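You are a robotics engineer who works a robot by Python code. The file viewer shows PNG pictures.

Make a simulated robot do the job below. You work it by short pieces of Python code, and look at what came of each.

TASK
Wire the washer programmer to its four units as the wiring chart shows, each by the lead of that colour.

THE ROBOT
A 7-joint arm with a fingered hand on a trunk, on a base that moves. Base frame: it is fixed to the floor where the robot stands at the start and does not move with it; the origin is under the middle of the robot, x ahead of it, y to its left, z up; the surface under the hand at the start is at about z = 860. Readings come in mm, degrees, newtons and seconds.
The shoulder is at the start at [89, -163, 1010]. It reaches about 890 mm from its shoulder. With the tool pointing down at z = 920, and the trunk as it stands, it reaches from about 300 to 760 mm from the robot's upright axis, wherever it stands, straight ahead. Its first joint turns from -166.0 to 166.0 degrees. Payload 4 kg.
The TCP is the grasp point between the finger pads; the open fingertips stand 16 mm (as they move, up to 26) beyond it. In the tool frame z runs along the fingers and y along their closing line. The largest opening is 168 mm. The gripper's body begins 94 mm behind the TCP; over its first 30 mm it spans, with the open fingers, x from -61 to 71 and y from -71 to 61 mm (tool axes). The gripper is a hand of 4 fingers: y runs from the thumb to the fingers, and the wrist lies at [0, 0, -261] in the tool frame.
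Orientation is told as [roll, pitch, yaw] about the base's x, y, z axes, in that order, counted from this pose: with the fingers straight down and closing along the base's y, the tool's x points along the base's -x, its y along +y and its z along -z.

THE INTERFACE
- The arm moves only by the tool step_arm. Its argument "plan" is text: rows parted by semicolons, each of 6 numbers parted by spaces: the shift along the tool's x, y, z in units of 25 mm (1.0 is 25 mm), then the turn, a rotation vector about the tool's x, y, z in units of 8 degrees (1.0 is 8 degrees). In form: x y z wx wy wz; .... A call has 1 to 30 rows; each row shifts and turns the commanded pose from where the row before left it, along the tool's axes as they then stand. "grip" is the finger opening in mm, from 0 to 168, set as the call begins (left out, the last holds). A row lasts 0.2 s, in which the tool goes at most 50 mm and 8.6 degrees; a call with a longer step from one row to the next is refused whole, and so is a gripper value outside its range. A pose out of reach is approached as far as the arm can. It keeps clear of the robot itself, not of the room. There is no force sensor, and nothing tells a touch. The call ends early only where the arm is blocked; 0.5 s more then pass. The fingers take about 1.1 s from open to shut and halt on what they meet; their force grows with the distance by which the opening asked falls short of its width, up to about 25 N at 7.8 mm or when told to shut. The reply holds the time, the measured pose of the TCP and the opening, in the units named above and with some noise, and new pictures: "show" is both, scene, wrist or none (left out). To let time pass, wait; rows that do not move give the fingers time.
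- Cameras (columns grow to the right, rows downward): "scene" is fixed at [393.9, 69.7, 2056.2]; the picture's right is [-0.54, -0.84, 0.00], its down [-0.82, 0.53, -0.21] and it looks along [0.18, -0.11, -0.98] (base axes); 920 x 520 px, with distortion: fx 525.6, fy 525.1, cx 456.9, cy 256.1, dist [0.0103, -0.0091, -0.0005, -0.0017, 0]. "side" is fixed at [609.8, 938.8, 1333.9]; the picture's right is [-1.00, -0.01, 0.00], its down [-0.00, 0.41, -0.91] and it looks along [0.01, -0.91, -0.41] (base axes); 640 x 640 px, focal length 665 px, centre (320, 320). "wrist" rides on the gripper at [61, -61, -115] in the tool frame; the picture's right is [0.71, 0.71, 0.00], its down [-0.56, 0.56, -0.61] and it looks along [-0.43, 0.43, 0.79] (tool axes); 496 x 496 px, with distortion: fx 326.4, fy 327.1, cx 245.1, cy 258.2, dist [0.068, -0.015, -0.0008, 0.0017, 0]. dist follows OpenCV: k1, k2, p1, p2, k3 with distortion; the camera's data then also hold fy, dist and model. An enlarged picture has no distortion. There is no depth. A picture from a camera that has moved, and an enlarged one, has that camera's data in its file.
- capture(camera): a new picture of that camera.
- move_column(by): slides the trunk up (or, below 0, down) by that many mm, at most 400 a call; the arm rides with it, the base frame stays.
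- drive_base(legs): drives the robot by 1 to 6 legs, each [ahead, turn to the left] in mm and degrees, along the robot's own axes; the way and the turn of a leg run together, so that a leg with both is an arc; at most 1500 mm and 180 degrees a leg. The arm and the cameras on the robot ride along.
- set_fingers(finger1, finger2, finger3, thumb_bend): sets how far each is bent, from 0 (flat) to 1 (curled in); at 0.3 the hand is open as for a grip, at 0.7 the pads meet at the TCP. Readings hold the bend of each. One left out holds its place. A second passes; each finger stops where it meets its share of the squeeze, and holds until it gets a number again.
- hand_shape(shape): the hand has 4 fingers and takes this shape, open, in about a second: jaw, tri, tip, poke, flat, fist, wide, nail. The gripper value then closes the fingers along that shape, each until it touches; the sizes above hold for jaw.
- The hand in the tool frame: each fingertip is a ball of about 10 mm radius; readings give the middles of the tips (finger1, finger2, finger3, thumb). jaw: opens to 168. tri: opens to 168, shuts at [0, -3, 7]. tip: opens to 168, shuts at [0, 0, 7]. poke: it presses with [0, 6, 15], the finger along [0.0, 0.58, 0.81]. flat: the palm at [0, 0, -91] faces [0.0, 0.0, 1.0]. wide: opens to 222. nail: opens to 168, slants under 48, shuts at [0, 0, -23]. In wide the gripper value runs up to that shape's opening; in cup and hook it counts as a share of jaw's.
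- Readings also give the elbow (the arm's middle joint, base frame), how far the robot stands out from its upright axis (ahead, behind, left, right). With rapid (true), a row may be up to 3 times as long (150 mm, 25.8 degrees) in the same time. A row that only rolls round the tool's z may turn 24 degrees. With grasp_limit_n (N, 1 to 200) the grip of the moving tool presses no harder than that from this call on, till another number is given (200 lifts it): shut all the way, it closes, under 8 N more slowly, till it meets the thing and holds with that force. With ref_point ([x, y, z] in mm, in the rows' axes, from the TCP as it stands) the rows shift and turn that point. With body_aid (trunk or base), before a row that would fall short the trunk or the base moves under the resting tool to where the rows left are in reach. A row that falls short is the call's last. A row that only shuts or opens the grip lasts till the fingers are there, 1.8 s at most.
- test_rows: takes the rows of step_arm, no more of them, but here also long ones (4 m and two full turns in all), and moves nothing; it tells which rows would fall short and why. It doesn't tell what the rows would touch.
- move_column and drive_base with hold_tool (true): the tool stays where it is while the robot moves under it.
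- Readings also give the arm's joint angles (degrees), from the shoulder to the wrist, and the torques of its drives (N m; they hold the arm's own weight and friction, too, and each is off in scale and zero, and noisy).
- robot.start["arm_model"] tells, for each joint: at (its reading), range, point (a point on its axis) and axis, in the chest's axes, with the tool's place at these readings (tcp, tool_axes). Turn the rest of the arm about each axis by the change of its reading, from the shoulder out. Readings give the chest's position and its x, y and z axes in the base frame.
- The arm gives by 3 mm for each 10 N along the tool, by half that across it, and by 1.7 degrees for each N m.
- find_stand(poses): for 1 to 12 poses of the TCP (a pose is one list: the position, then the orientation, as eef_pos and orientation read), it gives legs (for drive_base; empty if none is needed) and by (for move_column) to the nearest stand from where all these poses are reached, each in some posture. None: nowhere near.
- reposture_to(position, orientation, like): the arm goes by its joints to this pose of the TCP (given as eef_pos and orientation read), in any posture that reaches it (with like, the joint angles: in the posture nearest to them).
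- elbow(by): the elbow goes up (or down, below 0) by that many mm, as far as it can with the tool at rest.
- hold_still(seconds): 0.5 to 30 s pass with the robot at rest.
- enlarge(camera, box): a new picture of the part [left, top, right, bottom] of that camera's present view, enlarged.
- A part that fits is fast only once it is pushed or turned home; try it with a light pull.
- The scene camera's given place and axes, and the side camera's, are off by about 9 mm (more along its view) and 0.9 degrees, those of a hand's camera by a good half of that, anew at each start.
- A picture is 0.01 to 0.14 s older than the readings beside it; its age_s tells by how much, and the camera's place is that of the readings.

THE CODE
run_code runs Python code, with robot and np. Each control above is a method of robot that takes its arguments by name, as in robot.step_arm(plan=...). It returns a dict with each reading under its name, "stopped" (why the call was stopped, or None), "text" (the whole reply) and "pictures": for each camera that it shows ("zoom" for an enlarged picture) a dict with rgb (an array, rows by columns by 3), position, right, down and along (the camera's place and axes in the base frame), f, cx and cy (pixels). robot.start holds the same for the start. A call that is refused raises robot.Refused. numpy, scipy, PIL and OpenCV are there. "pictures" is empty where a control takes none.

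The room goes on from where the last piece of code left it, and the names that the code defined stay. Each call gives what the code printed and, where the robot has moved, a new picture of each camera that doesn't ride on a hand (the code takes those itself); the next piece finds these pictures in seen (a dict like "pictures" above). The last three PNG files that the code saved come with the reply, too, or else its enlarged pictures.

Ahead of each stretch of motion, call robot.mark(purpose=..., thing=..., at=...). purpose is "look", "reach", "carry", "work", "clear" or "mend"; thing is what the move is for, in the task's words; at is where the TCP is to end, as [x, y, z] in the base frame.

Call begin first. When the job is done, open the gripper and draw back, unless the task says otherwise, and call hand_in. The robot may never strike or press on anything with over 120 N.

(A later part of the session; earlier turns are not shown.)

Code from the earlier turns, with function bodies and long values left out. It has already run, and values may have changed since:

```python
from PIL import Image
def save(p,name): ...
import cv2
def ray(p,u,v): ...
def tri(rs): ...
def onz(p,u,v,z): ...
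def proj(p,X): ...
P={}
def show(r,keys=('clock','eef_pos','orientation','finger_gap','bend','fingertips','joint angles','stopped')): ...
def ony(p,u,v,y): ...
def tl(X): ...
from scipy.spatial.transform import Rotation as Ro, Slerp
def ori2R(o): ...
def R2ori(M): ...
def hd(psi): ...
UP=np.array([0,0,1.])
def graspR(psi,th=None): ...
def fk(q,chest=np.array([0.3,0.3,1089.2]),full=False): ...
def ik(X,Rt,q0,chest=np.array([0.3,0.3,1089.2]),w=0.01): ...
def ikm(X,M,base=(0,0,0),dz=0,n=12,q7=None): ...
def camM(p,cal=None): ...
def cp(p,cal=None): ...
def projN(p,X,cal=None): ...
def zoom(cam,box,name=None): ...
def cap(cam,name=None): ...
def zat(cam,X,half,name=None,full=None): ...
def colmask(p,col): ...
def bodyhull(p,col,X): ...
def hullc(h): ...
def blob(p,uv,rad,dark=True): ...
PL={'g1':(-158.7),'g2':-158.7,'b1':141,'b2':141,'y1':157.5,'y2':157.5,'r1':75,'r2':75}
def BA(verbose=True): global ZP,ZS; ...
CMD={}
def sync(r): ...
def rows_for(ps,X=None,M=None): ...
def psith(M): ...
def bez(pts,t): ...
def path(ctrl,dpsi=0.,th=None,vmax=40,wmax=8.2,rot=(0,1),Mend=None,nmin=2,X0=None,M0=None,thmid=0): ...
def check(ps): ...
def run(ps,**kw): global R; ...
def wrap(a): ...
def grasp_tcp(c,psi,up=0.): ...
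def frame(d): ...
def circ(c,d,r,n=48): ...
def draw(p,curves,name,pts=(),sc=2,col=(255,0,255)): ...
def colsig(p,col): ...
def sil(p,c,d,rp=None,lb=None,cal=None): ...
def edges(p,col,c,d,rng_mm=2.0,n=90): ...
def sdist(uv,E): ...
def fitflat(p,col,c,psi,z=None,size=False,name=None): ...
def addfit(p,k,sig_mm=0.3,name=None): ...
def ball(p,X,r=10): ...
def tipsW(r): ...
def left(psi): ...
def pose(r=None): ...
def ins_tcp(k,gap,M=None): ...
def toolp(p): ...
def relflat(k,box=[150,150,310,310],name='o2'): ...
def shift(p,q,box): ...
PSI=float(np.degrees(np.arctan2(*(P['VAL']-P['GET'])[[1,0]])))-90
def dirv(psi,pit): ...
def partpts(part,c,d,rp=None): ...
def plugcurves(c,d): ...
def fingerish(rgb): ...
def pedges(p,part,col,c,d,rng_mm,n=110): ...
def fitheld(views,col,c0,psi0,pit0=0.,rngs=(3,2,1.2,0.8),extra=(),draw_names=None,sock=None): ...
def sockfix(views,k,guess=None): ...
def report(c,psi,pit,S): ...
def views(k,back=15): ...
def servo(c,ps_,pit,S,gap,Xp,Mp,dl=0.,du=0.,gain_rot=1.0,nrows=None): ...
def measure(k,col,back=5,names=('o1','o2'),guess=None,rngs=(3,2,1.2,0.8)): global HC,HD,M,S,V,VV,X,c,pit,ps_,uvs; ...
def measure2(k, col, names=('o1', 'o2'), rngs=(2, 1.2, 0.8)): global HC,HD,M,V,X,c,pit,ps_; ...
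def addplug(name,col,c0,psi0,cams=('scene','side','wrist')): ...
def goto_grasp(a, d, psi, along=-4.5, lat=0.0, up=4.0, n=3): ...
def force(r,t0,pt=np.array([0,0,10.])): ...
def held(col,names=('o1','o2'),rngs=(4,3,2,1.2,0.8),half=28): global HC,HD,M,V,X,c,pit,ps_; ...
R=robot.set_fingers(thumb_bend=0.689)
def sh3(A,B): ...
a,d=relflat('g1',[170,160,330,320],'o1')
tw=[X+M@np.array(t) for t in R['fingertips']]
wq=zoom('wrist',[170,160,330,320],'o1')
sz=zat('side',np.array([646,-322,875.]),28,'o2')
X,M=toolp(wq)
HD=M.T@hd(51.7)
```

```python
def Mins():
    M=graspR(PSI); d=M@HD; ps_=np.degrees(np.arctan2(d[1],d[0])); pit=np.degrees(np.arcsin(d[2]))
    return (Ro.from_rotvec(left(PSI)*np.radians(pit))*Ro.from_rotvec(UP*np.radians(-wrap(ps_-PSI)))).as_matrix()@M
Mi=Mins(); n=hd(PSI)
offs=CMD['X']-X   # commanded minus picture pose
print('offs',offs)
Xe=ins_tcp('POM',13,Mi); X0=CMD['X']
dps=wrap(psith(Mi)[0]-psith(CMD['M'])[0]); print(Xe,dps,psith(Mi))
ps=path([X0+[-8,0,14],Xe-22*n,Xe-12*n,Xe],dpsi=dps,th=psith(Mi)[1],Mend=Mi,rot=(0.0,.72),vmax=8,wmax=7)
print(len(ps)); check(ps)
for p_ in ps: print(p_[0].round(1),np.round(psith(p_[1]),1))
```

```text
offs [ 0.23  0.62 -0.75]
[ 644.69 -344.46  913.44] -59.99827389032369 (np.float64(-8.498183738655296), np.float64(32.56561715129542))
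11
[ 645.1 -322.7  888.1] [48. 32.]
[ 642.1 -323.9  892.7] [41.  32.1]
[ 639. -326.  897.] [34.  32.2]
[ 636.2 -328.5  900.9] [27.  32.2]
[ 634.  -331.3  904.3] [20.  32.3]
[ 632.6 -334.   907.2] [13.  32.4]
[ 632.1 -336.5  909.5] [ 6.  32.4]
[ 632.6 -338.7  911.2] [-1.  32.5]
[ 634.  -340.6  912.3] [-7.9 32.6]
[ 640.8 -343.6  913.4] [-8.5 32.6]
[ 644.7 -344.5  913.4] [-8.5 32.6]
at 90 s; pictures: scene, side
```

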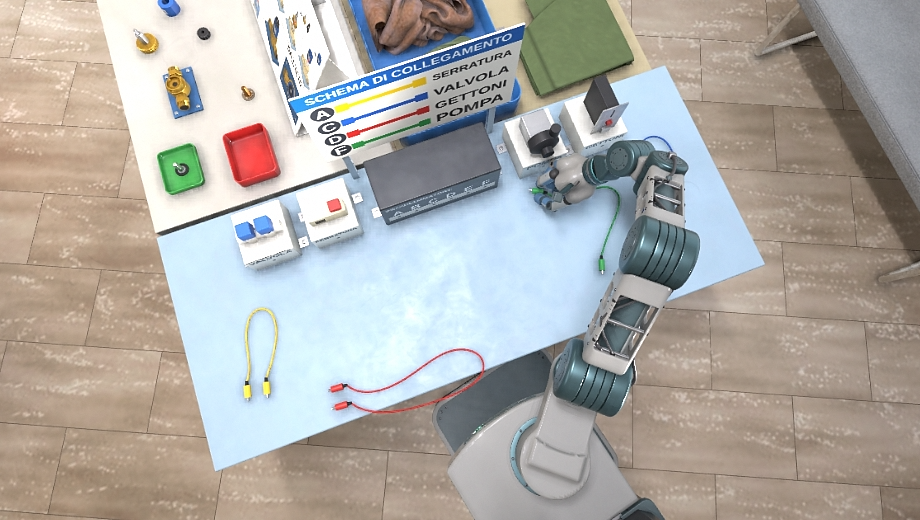

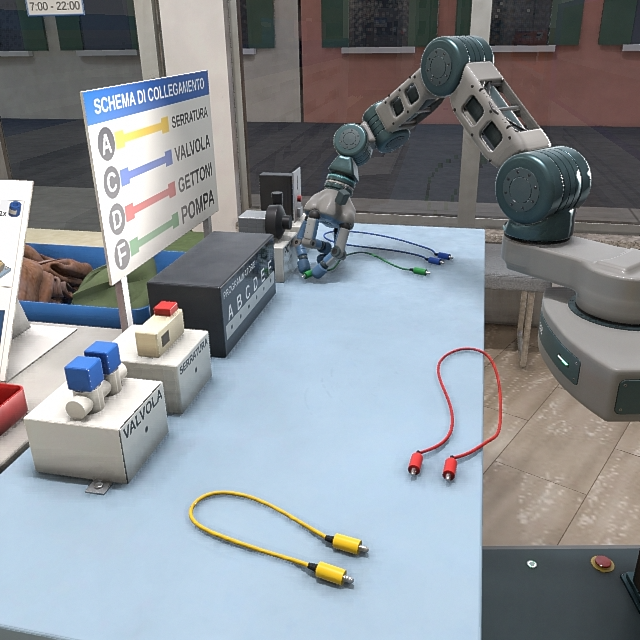

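```python
robot.mark(purpose='carry',thing='green lead plug to POMPA socket',at=ins_tcp('POM',-10,Mi).tolist())
run(ps)
print(R['fingertips'])
TQ=np.array(R['joint torques'])
e=measure('POM','g')
```

```text
t 92.7 pos [644.6, -342.6, 913.6] err [-0.09, 1.86, 0.16] [0.05, 0.06, -0.2] q [42.6, 5.8, 15.0, 126.9, -20.5, 11.2, 59.2] stopped None
[[-22.9, -0.3, -52.0], [-0.3, 14.3, 5.5], [-20.4, 0.8, -25.2], [-0.6, -11.8, 7.0]]
socket POM [ 687.39 -353.45  902.04] miss [0.09 0.09] vs P [ 0.01  0.29 -0.02] [array([322.1, 135. ]), array([229.2, 319. ])]
edges [('wrist', 'body', 0), ('wrist', 'boot', 0), ('side', 'body', 0), ('side', 'boot', 2)] med res 0.063 rp 6.75
tip rel socket: along -19.90 left 1.39 up -19.38 | yaw 3.5 pitch -33.2
in tool [-5.31 -0.83 18.71] [0.41 0.   0.91]
at 93 s; pictures: scene, side, o1.png, o2.png
```

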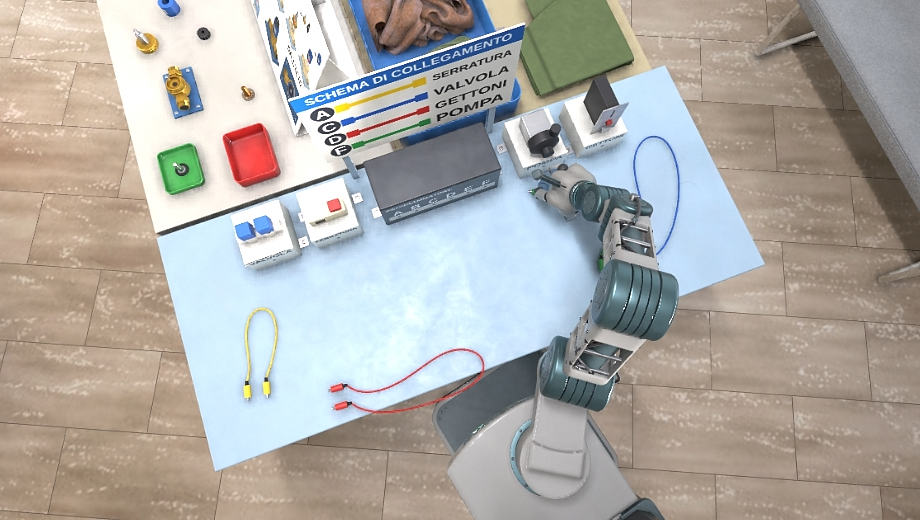

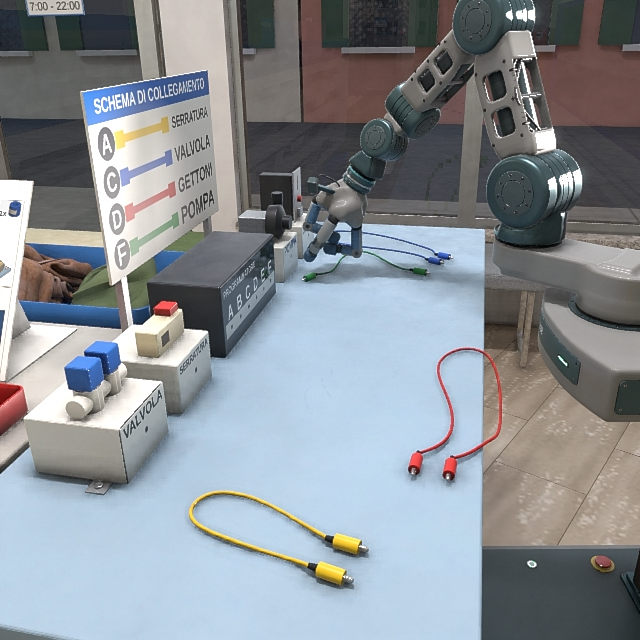

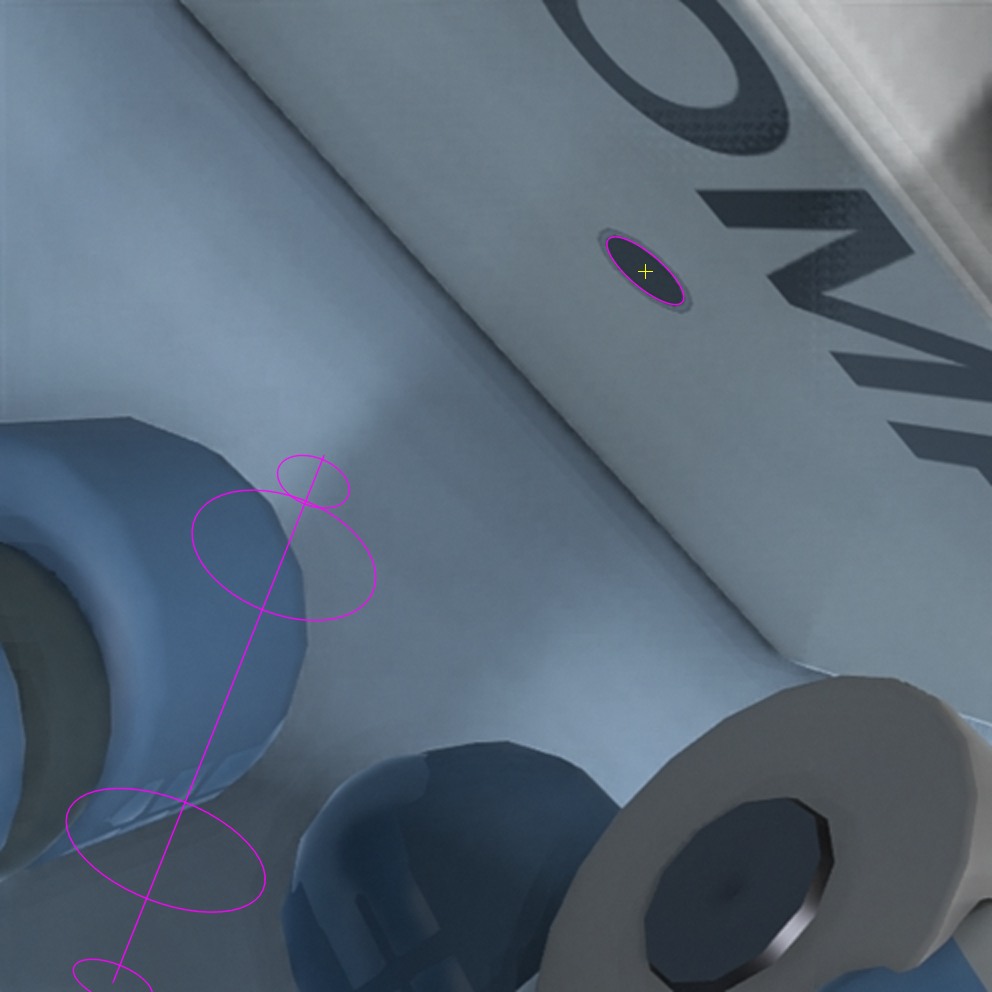

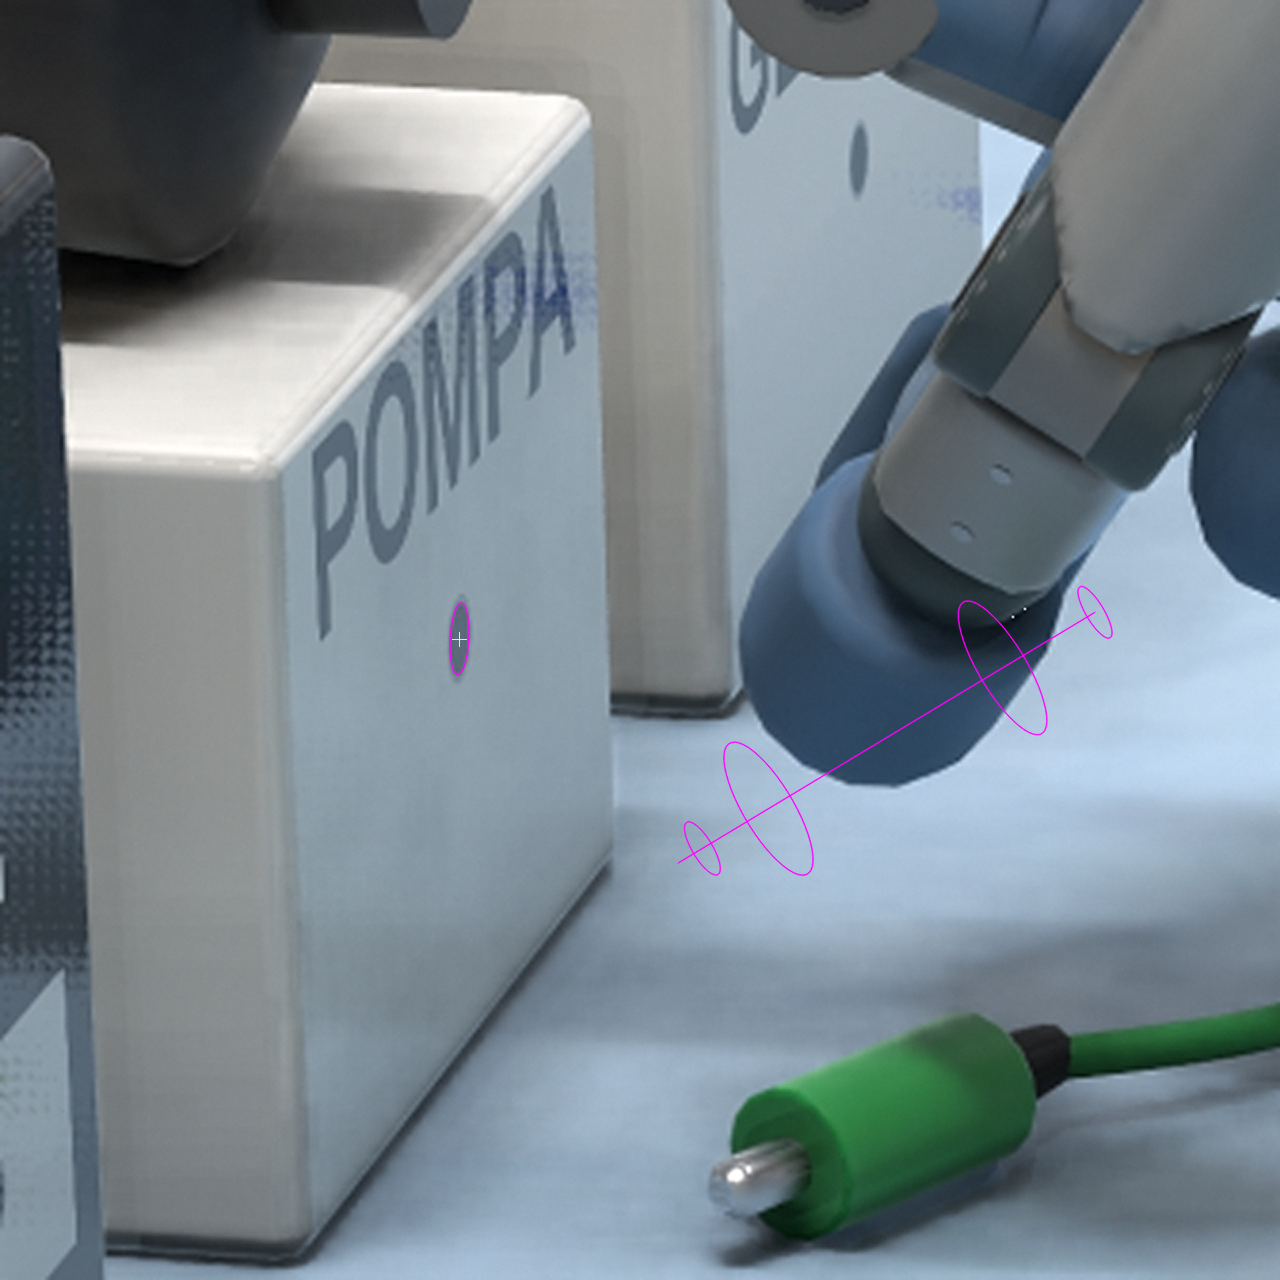

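```python
w=cap('wrist','o1')
s=zat('side',np.array([640,-325,880.]),50,'o2')
a=fitflat(s,'g',np.array([650,-316,ZP]),50); print(a[0],a[1],a[3:])
```

```text
(p, col, c, psi, z=None, size=False, name=None)
[ 649.45 -316.37  869.27] 51.23038620609889 (81, 0.1761554104810028)
at 93 s; pictures: o1.png, o2.png
```

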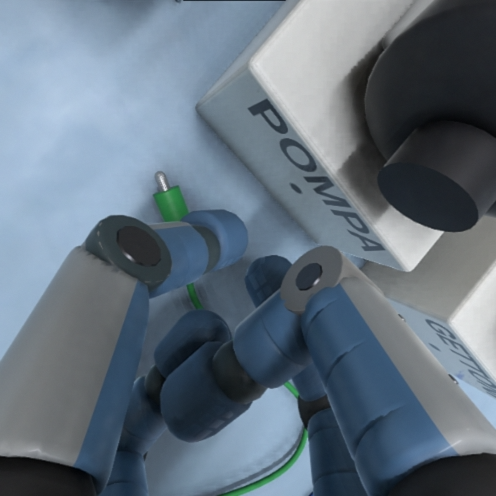

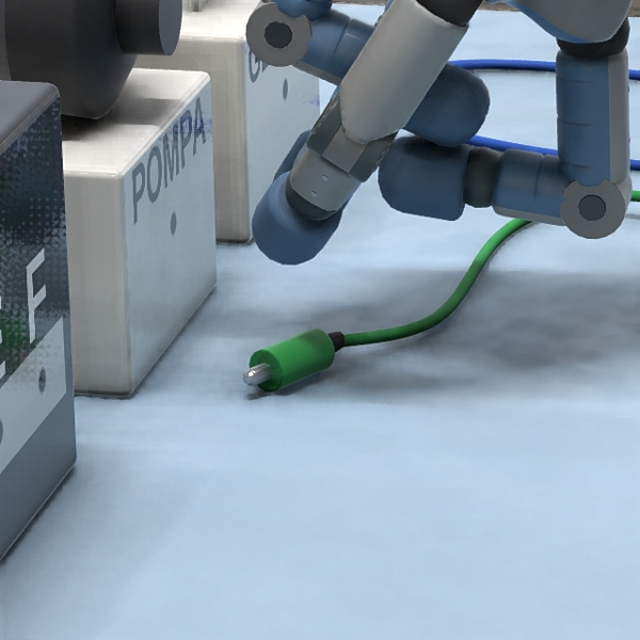

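```python
P['g1']=a[0]; PL['g1']=a[1]
Xg=np.array([646.54,-322.51,877.77])
robot.mark(purpose='mend',thing='green lead plug',at=Xg.tolist())
R=robot.set_fingers(finger2=0.66,thumb_bend=0.66); print(R['fingertips'],R['bend'])
Xh=Xg+np.array([0,0,17.])-6*hd(51.3)+1.0*left(51.3)
X0=CMD['X']
ps=path([X0+[-8,4,0],Xh+[-6,-3,12],Xh],dpsi=wrap(51.3-psith(CMD['M'])[0]),th=32,rot=(0.0,.85),vmax=10,wmax=8)
print(len(ps),check(ps)[:200])
run(ps)
TQ0=np.array(R['joint torques'])
a,d=relflat('g1',[150,150,330,330],'o1')
```

```text
[[-22.9, -0.3, -52.0], [0.2, 17.9, 6.2], [-20.4, 0.8, -25.2], [0.4, -18.5, 7.6]] [1.0, 0.66, 0.72, 0.66]
10 every row is in reach
fingertips at the last pose, as now bent (base frame): [[611.0, -363.0, 927.0], [657.0, -335.0, 889.0], [621.0, -351.0, 905.0], [629.0, -312.0, 889.0]]
t 95.9 pos [640.2, -325.3, 893.2] err [-1.81, 1.27, -1.57] [-0.21, 0.06, 0.15] q [53.5, -0.5, 40.7, 91.4, -47.3, 46.0, 21.1] stopped None
g1 [ 650.18 -317.43  869.27] 50.1 (66, 0.07536437689965328) pinch rel: along -9.4 left 0.3 up 19.0 psi tool 51.4 tcp [ 641.61 -327.3   894.17]
at 96 s; pictures: scene, side, o1.png
```

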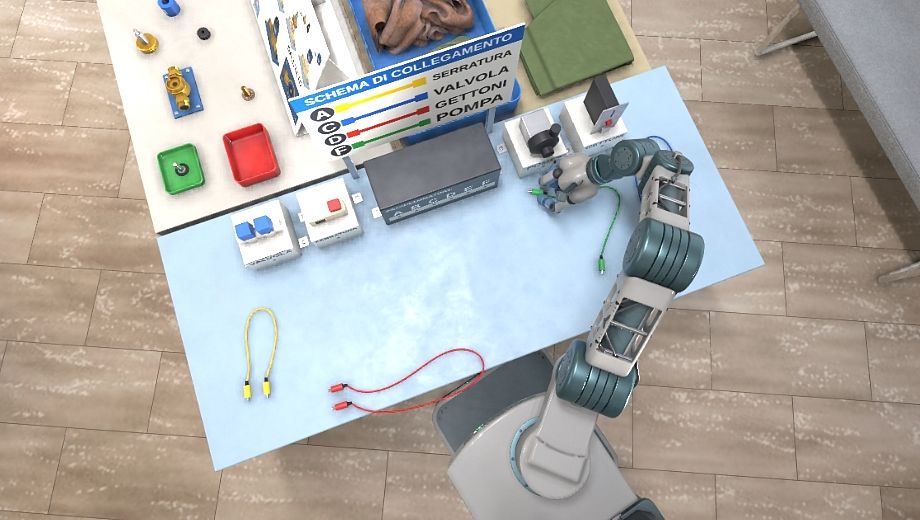

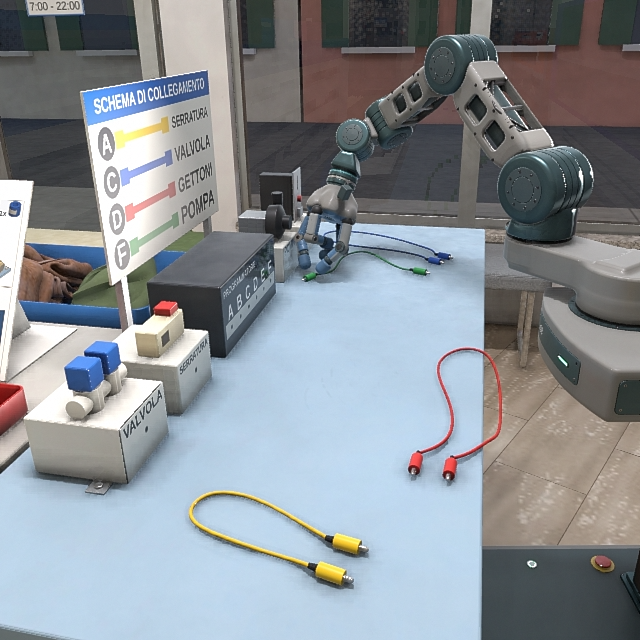

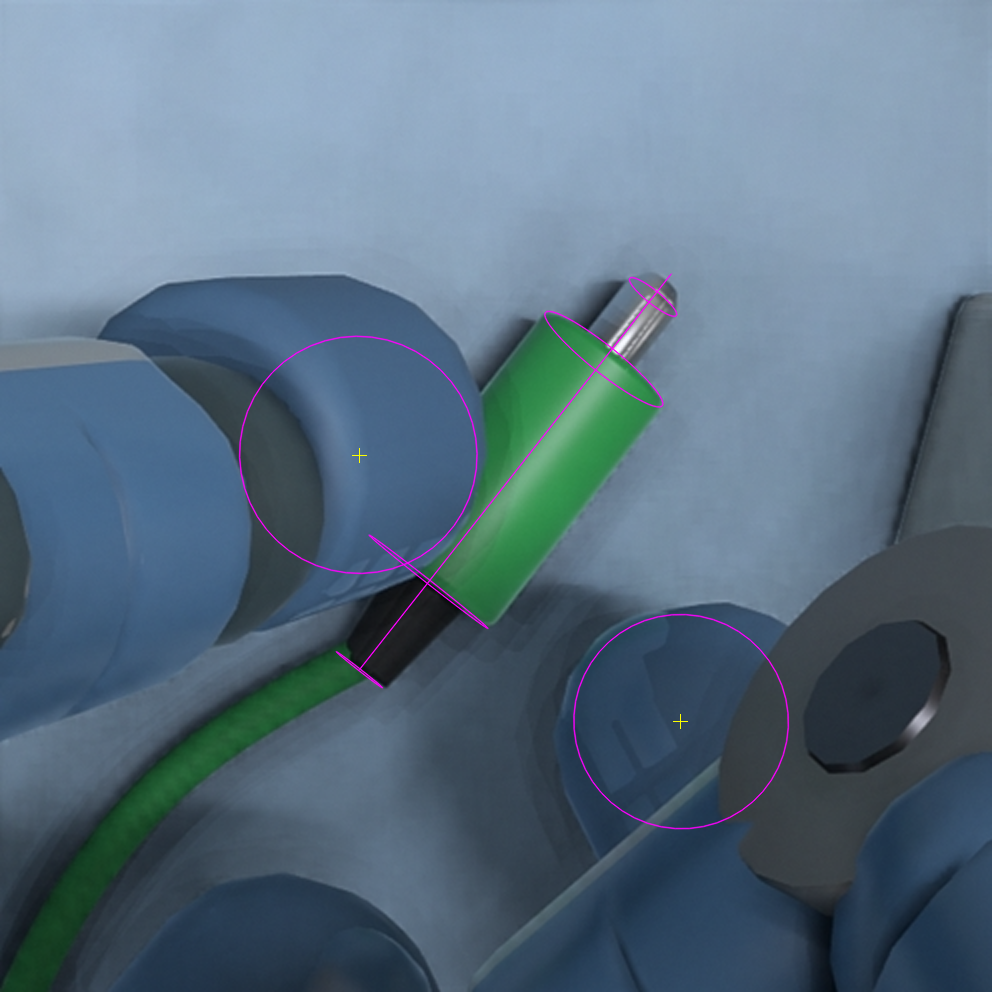

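```python
P['g1']=a[0]; PL['g1']=a[1]
ps=goto_grasp(a,d,50.8,along=-4.5,lat=0.,up=3.2,n=3)
print(ps[-1][0])
run(ps); print(R['fingertips'],force(R,TQ0))
a,d=relflat('g1',[170,160,330,320],'o1')
SPc=np.array([646,-322,875.])
s1=zat('side',SPc,28,'o2')
```

```text
[ 645.35 -323.    879.02]
t 96.8 pos [644.9, -323.6, 877.9] err [-0.45, -0.6, -1.12] [-0.13, -0.0, 0.05] q [53.0, -0.7, 42.0, 92.4, -45.3, 43.7, 19.6] stopped None
[[-22.9, -0.3, -52.0], [0.2, 17.9, 6.2], [-20.4, 0.8, -25.2], [0.4, -18.5, 7.6]] [ 0.1 -0.2 -0.3]
g1 [ 649.3  -317.25  869.27] 50.1 (82, 0.12581581948788925) pinch rel: along -4.4 left -1.1 up 3.8 psi tool 50.8 tcp [ 645.02 -324.18  879.03]
at 97 s; pictures: scene, side, o1.png, o2.png
```

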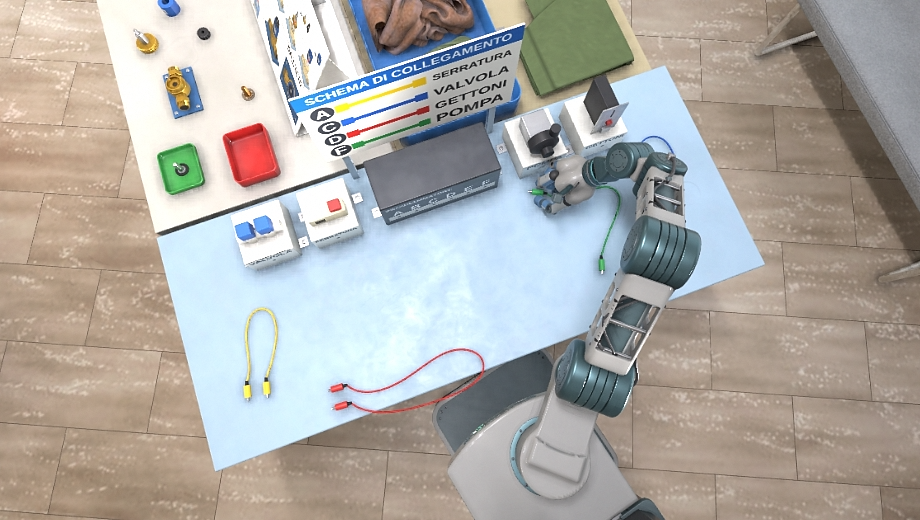

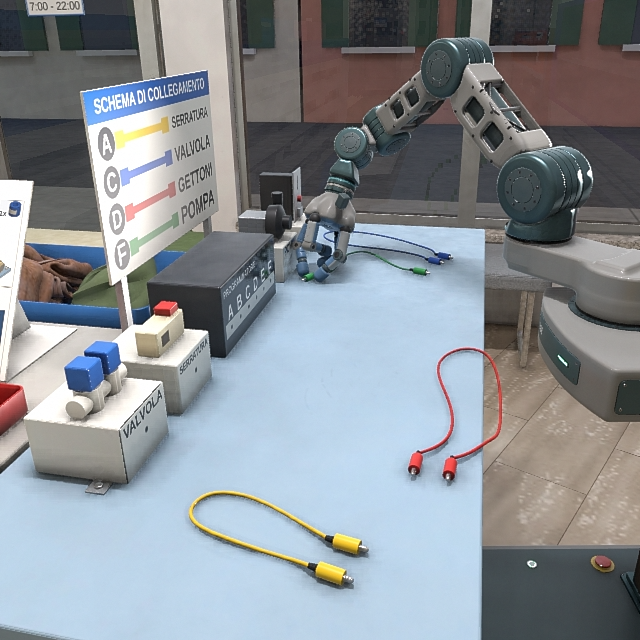

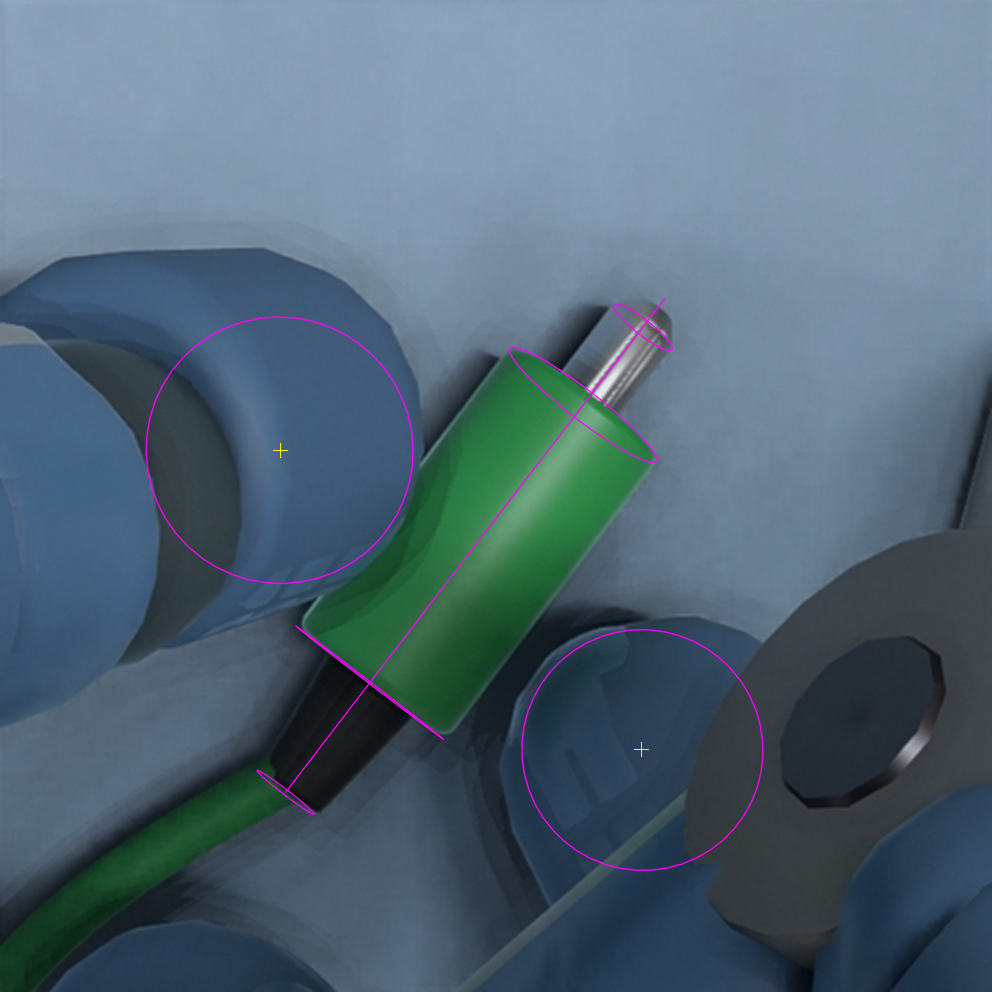

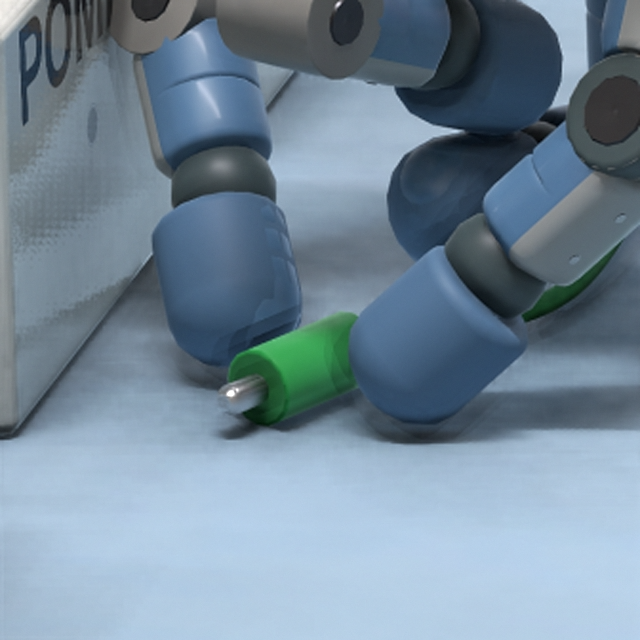

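```python
def bend(y): return 0.7-(abs(y)-9.5)/215
yp=-1.1
R=robot.set_fingers(finger2=round(bend(yp+14.5),4),thumb_bend=round(bend(yp-14.5),4)); print(R['clock'],R['fingertips'],R['bend'],force(R,TQ0))
w1=zoom('wrist',[170,160,330,320],'o1')
s2=zat('side',SPc,28,'o2')
```

```text
97.7 [[-22.9, -0.3, -52.0], [0.1, 14.3, 5.7], [-20.4, 0.8, -25.2], [-0.3, -16.2, 7.2]] [1.0, 0.68, 0.72, 0.67] [ 0.5 -0.1 -0.7]
at 98 s; pictures: scene, side, o1.png, o2.png
```

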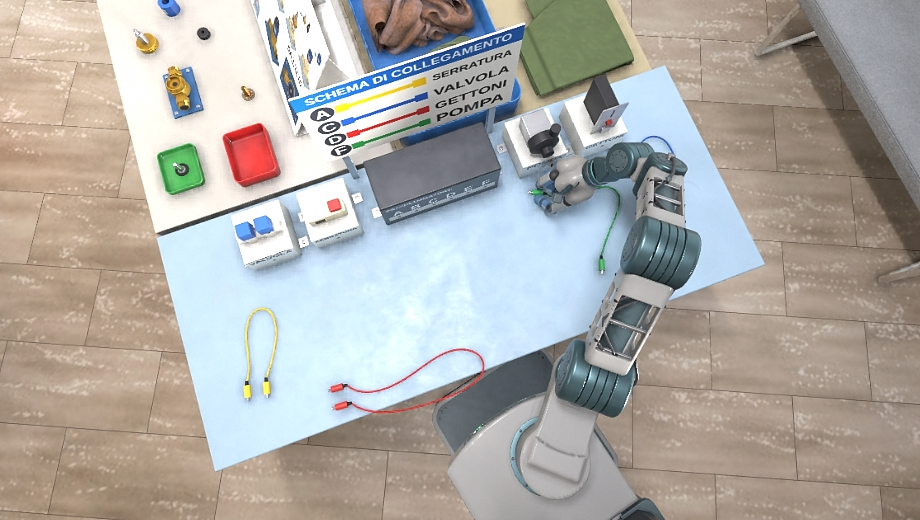

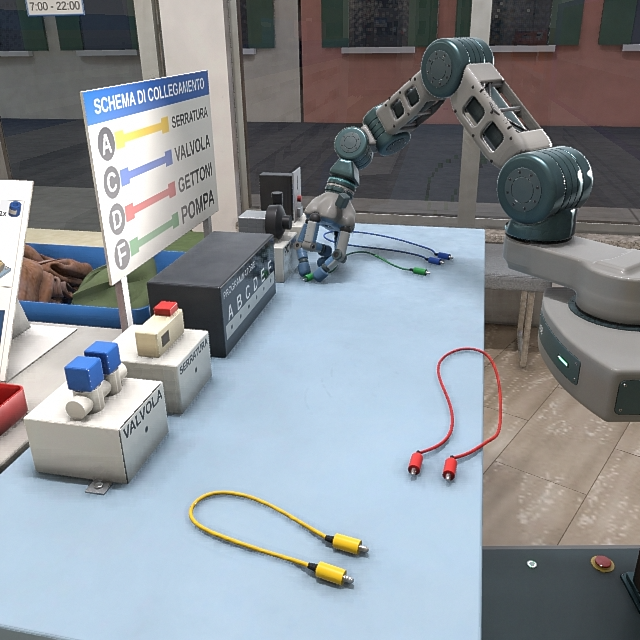

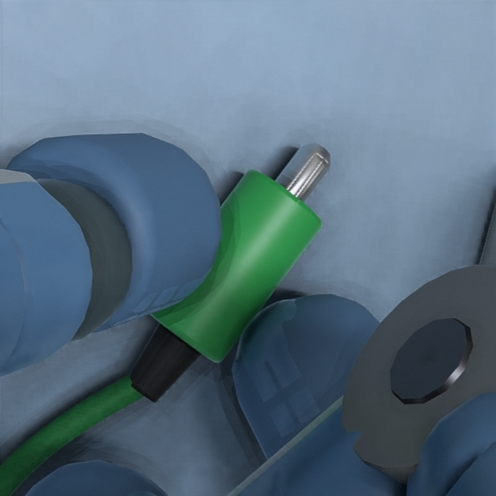

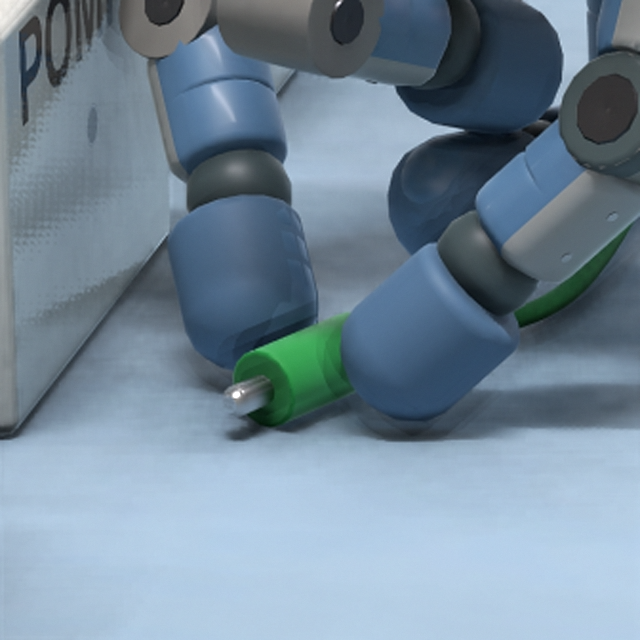

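```python
robot.mark(purpose='carry',thing='green lead plug',at=(CMD['X']+[0,0,8]).tolist())
run([(CMD['X']+[0,0,8.],CMD['M'])]); print(R['fingertips'])
w2=zoom('wrist',[170,160,330,320]); s3=zat('side',SPc,28)
R=robot.hold_still(seconds=1.0); print(R['clock'],R['fingertips'])
w3=zoom('wrist',[170,160,330,320]); s4=zat('side',SPc,28)
def mont(ps,name,sz=496):
    ims=[cv2.resize(np.ascontiguousarray(p['rgb']).astype('uint8'),(sz,sz),interpolation=cv2.INTER_AREA) for p in ps]
    Image.fromarray(np.hstack(ims)).save(name+'.png')
mont([w1,w2,w3],'o1'); mont([s2,s3,s4],'o2')
```

```text
t 98.4 pos [644.6, -324.0, 887.4] err [-0.75, -1.0, 0.38] [-0.21, 0.06, 0.05] q [53.0, -0.5, 41.2, 92.1, -46.0, 44.5, 20.6] stopped None
[[-22.9, -0.3, -52.0], [0.1, 14.3, 5.7], [-20.4, 0.8, -25.2], [-0.3, -16.2, 7.2]]
99.4 [[-22.9, -0.3, -52.0], [0.1, 14.3, 5.7], [-20.4, 0.8, -25.2], [-0.3, -16.2, 7.2]]
at 99 s; pictures: scene, side, o1.png, o2.png
```

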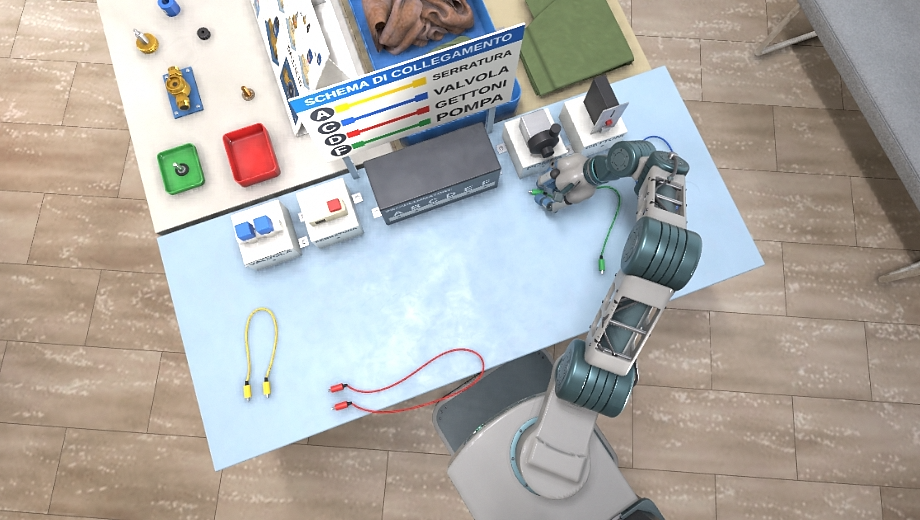

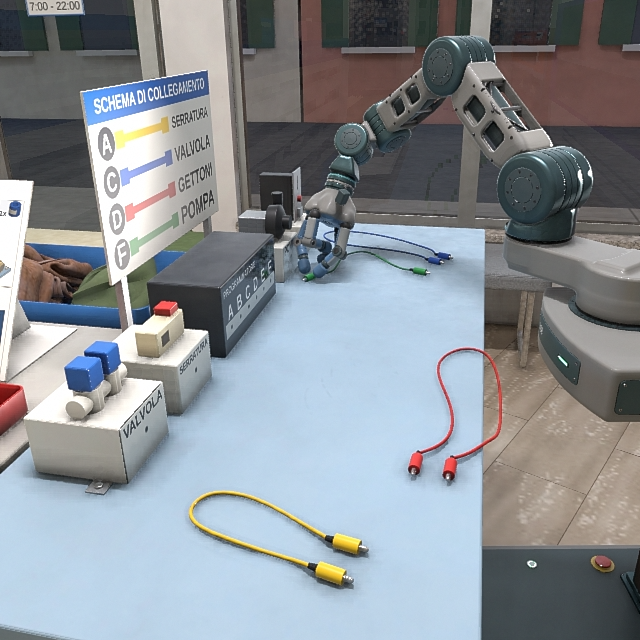

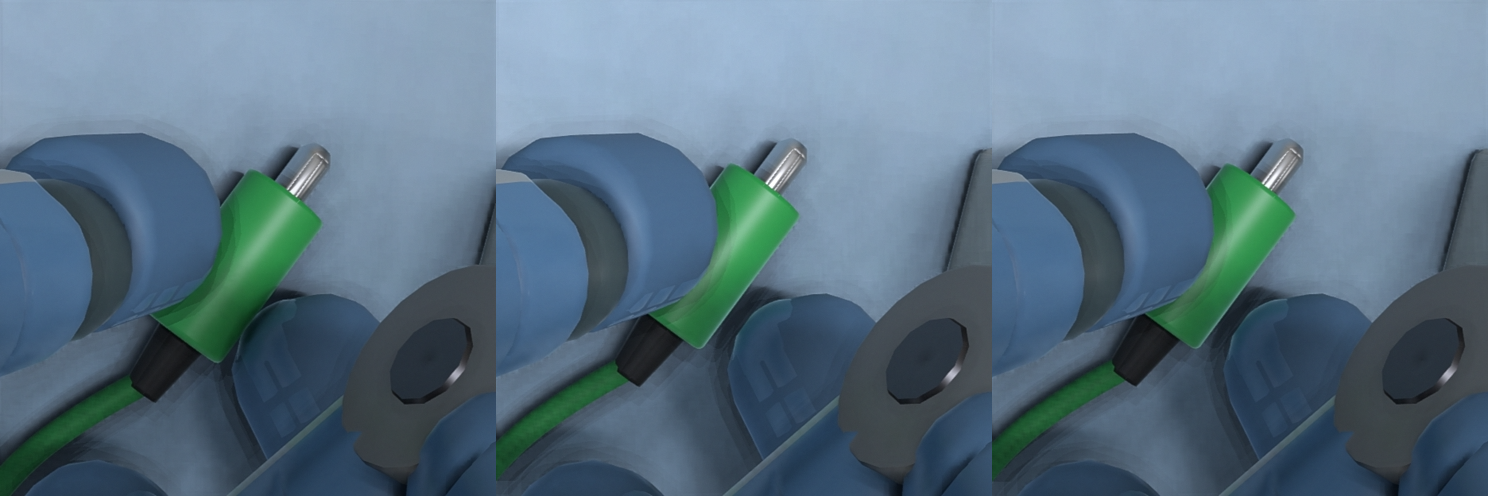

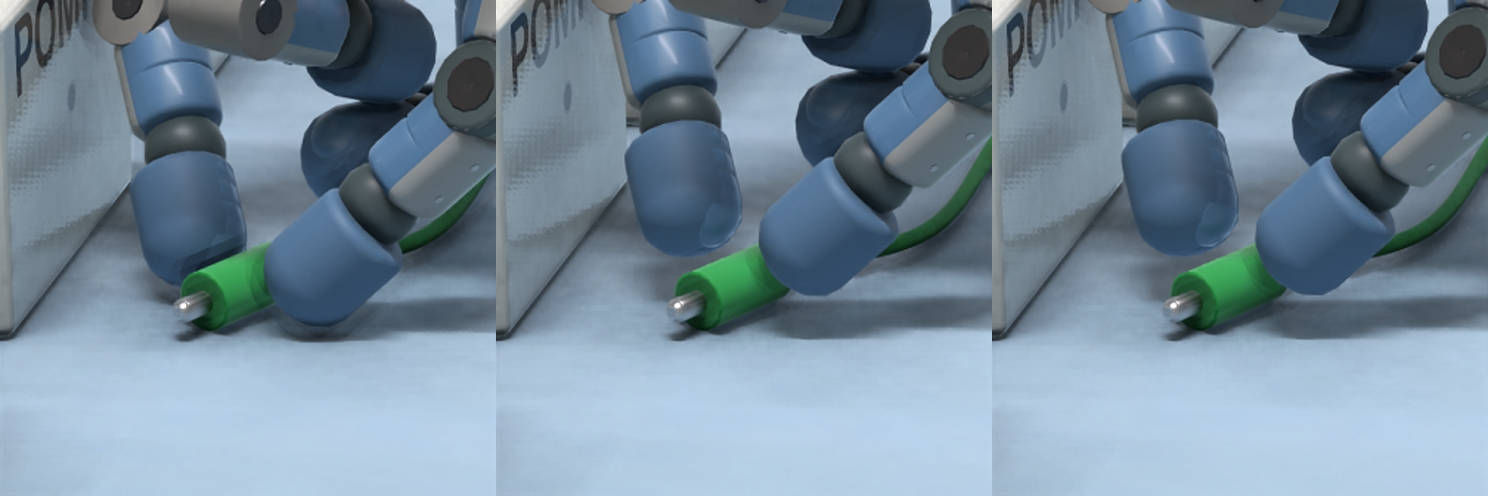

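```python
robot.mark(purpose='mend',thing='green lead plug',at=(CMD['X']+[0,0,-8.6]).tolist())
run([(CMD['X']+[0,0,-6.],CMD['M']),(CMD['X']+[0,0,-8.6],CMD['M'])]); print(R['fingertips'],force(R,TQ0))
TQ1=np.array(R['joint torques'])
w1=zoom('wrist',[190,180,310,300]); s1=zat('side',SPc,20)
R=robot.set_fingers(thumb_bend=round(bend(14.4),4)); print(R['clock'],R['fingertips'],R['bend'],force(R,TQ1))
w2=zoom('wrist',[190,180,310,300]); s2=zat('side',SPc,20)
mont([w1,w2],'o1',700); mont([s1,s2],'o2',700)
```

```text
t 100.0 pos [644.3, -323.8, 878.6] err [-1.05, -0.8, 0.18] [-0.13, -0.0, 0.05] q [53.0, -0.6, 42.1, 92.3, -45.3, 43.7, 19.5] stopped None
[[-22.9, -0.3, -52.0], [0.1, 14.3, 5.7], [-20.4, 0.8, -25.2], [-0.3, -16.2, 7.2]] [ 0.1 -0.1  0.3]
101.0 [[-22.9, -0.3, -52.0], [0.1, 14.3, 5.7], [-20.4, 0.8, -25.2], [-0.3, -16.2, 7.2]] [1.0, 0.68, 0.72, 0.67] [ 0.4 -0.1 -1. ]
at 101 s; pictures: scene, side, o1.png, o2.png
```

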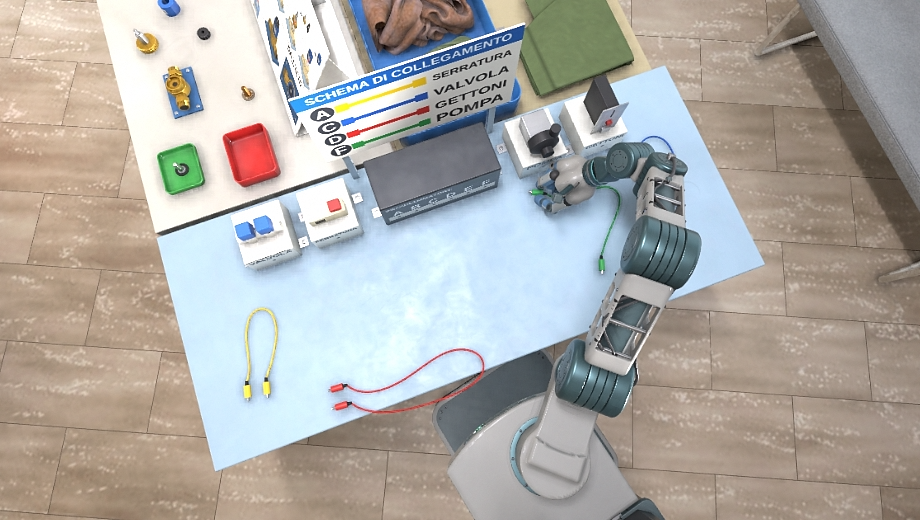

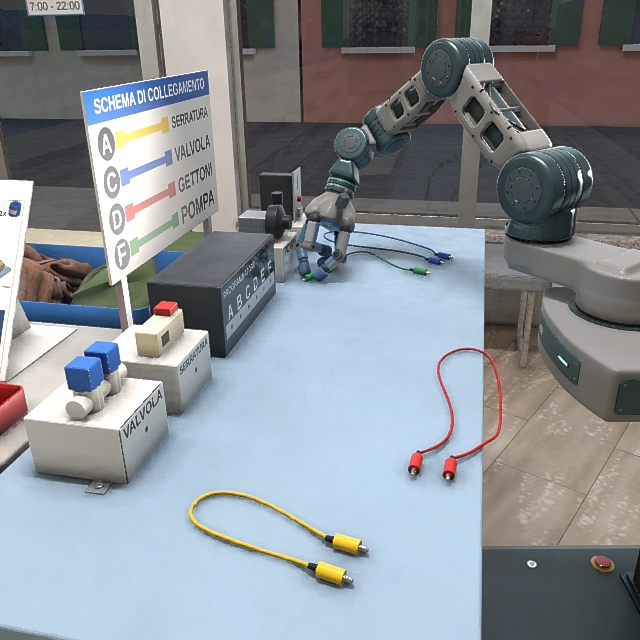

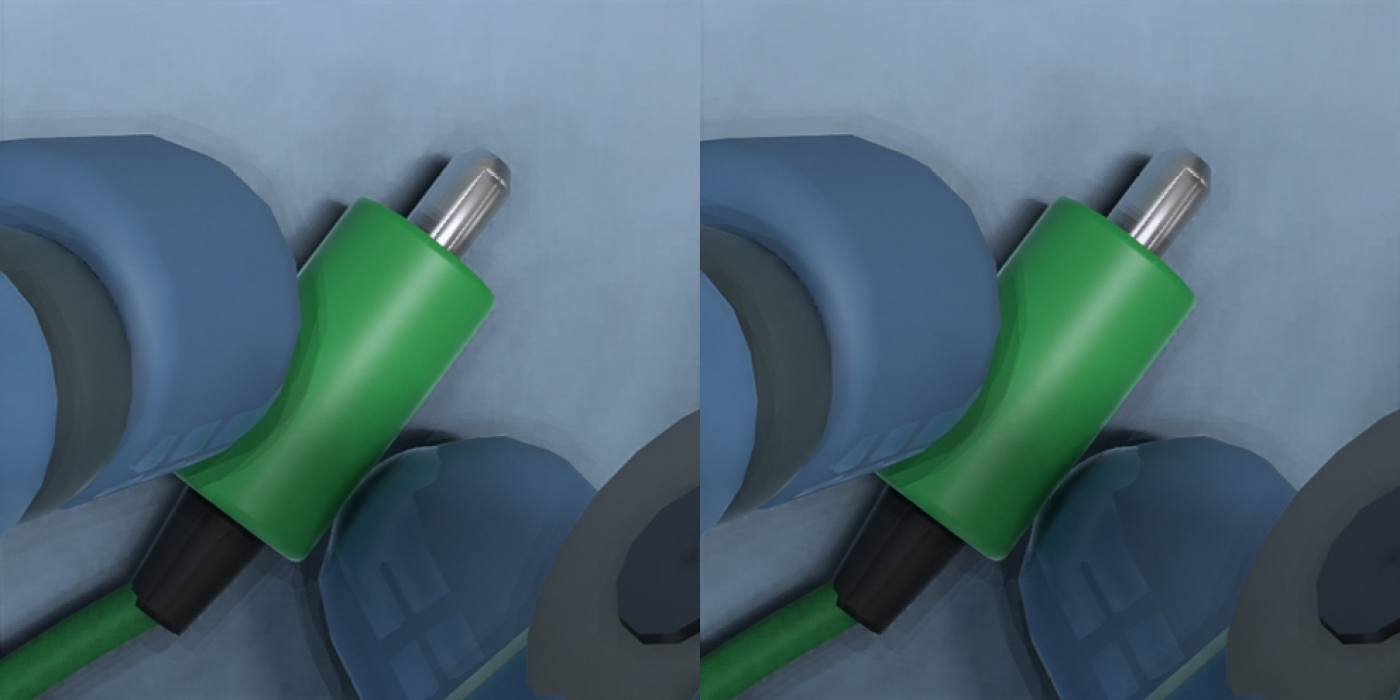

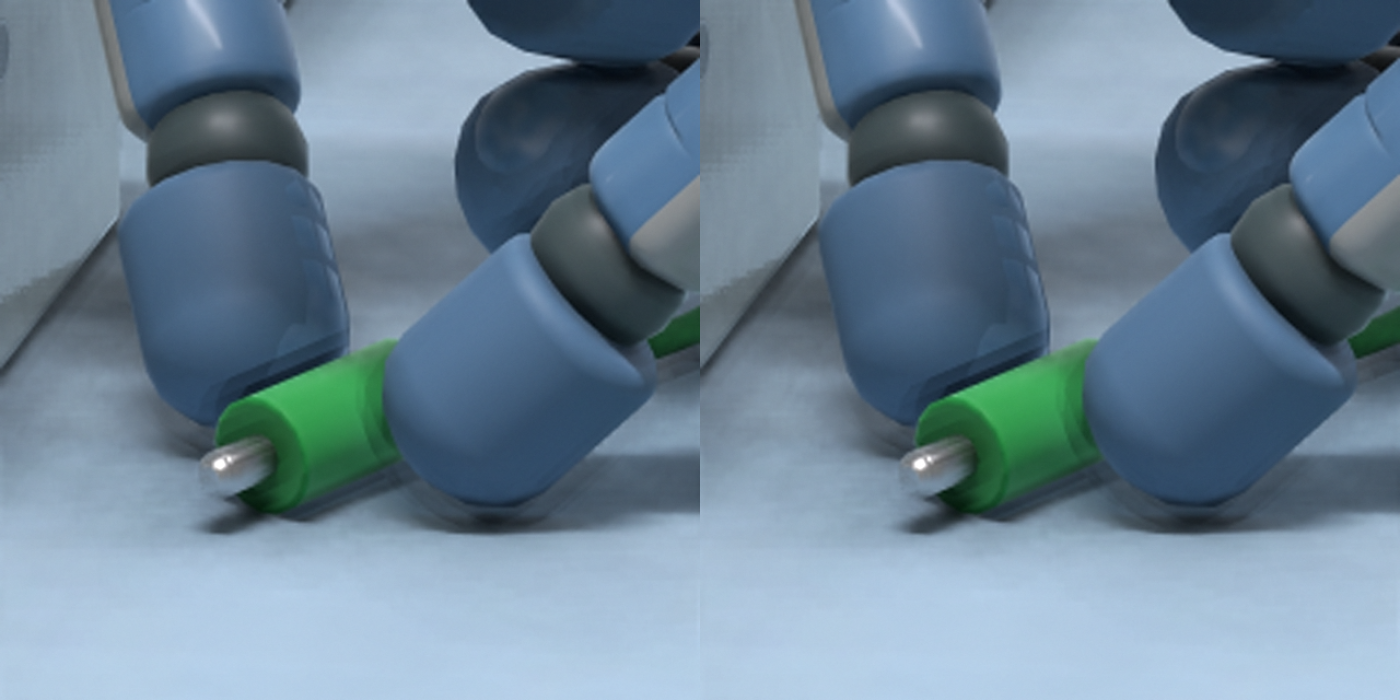

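```python
TQ1=np.array(R['joint torques'])
R=robot.set_fingers(thumb_bend=round(bend(13.5),4)); print(R['clock'],R['fingertips'],R['bend'],force(R,TQ1))
print(R['text'])
w3=zoom('wrist',[190,180,310,300]); s3=zat('side',SPc,20)
mont([w2,w3],'o1',700); mont([s2,s3],'o2',700)
```

```text
102.1 [[-22.9, -0.3, -52.0], [-0.2, 14.0, 8.2], [-20.4, 0.8, -25.2], [0.1, -12.4, 5.5]] [1.0, 0.68, 0.72, 0.67] [-0.1 -0.2  1.8]
clock: 102.1
eef_pos: [644.3, -324.3, 879.0]
orientation: [0.2, 31.8, -129.1]
finger_gap: 48.6
shape: fingers
bend: [1.0, 0.68, 0.72, 0.67]
fingertips: [[-22.9, -0.3, -52.0], [-0.2, 14.0, 8.2], [-20.4, 0.8, -25.2], [0.1, -12.4, 5.5]]
joint angles: [53.0, -0.5, 42.0, 92.3, -45.3, 43.7, 19.5]
joint torques: [-0.2, 0.08, -13.1, -3.63, -1.3, -0.17, 0.08]
elbow: [383.1, -291.3, 1262.6]
trunk travel left (down, up): [-574.0, 16.0]
robot x, y, heading: [99.7, 1.2, 0.0]
stands out: [587.0, 255.0, 267.0, 490.0]
chest position: [101.6, -0.1, 1088.5]
chest axes: [[1.0, 0.0013, 0.0], [-0.0013, 1.0, 0.0001], [0.0, -0.0001, 1.0]]
at 102 s; pictures: scene, side, o1.png, o2.png
```

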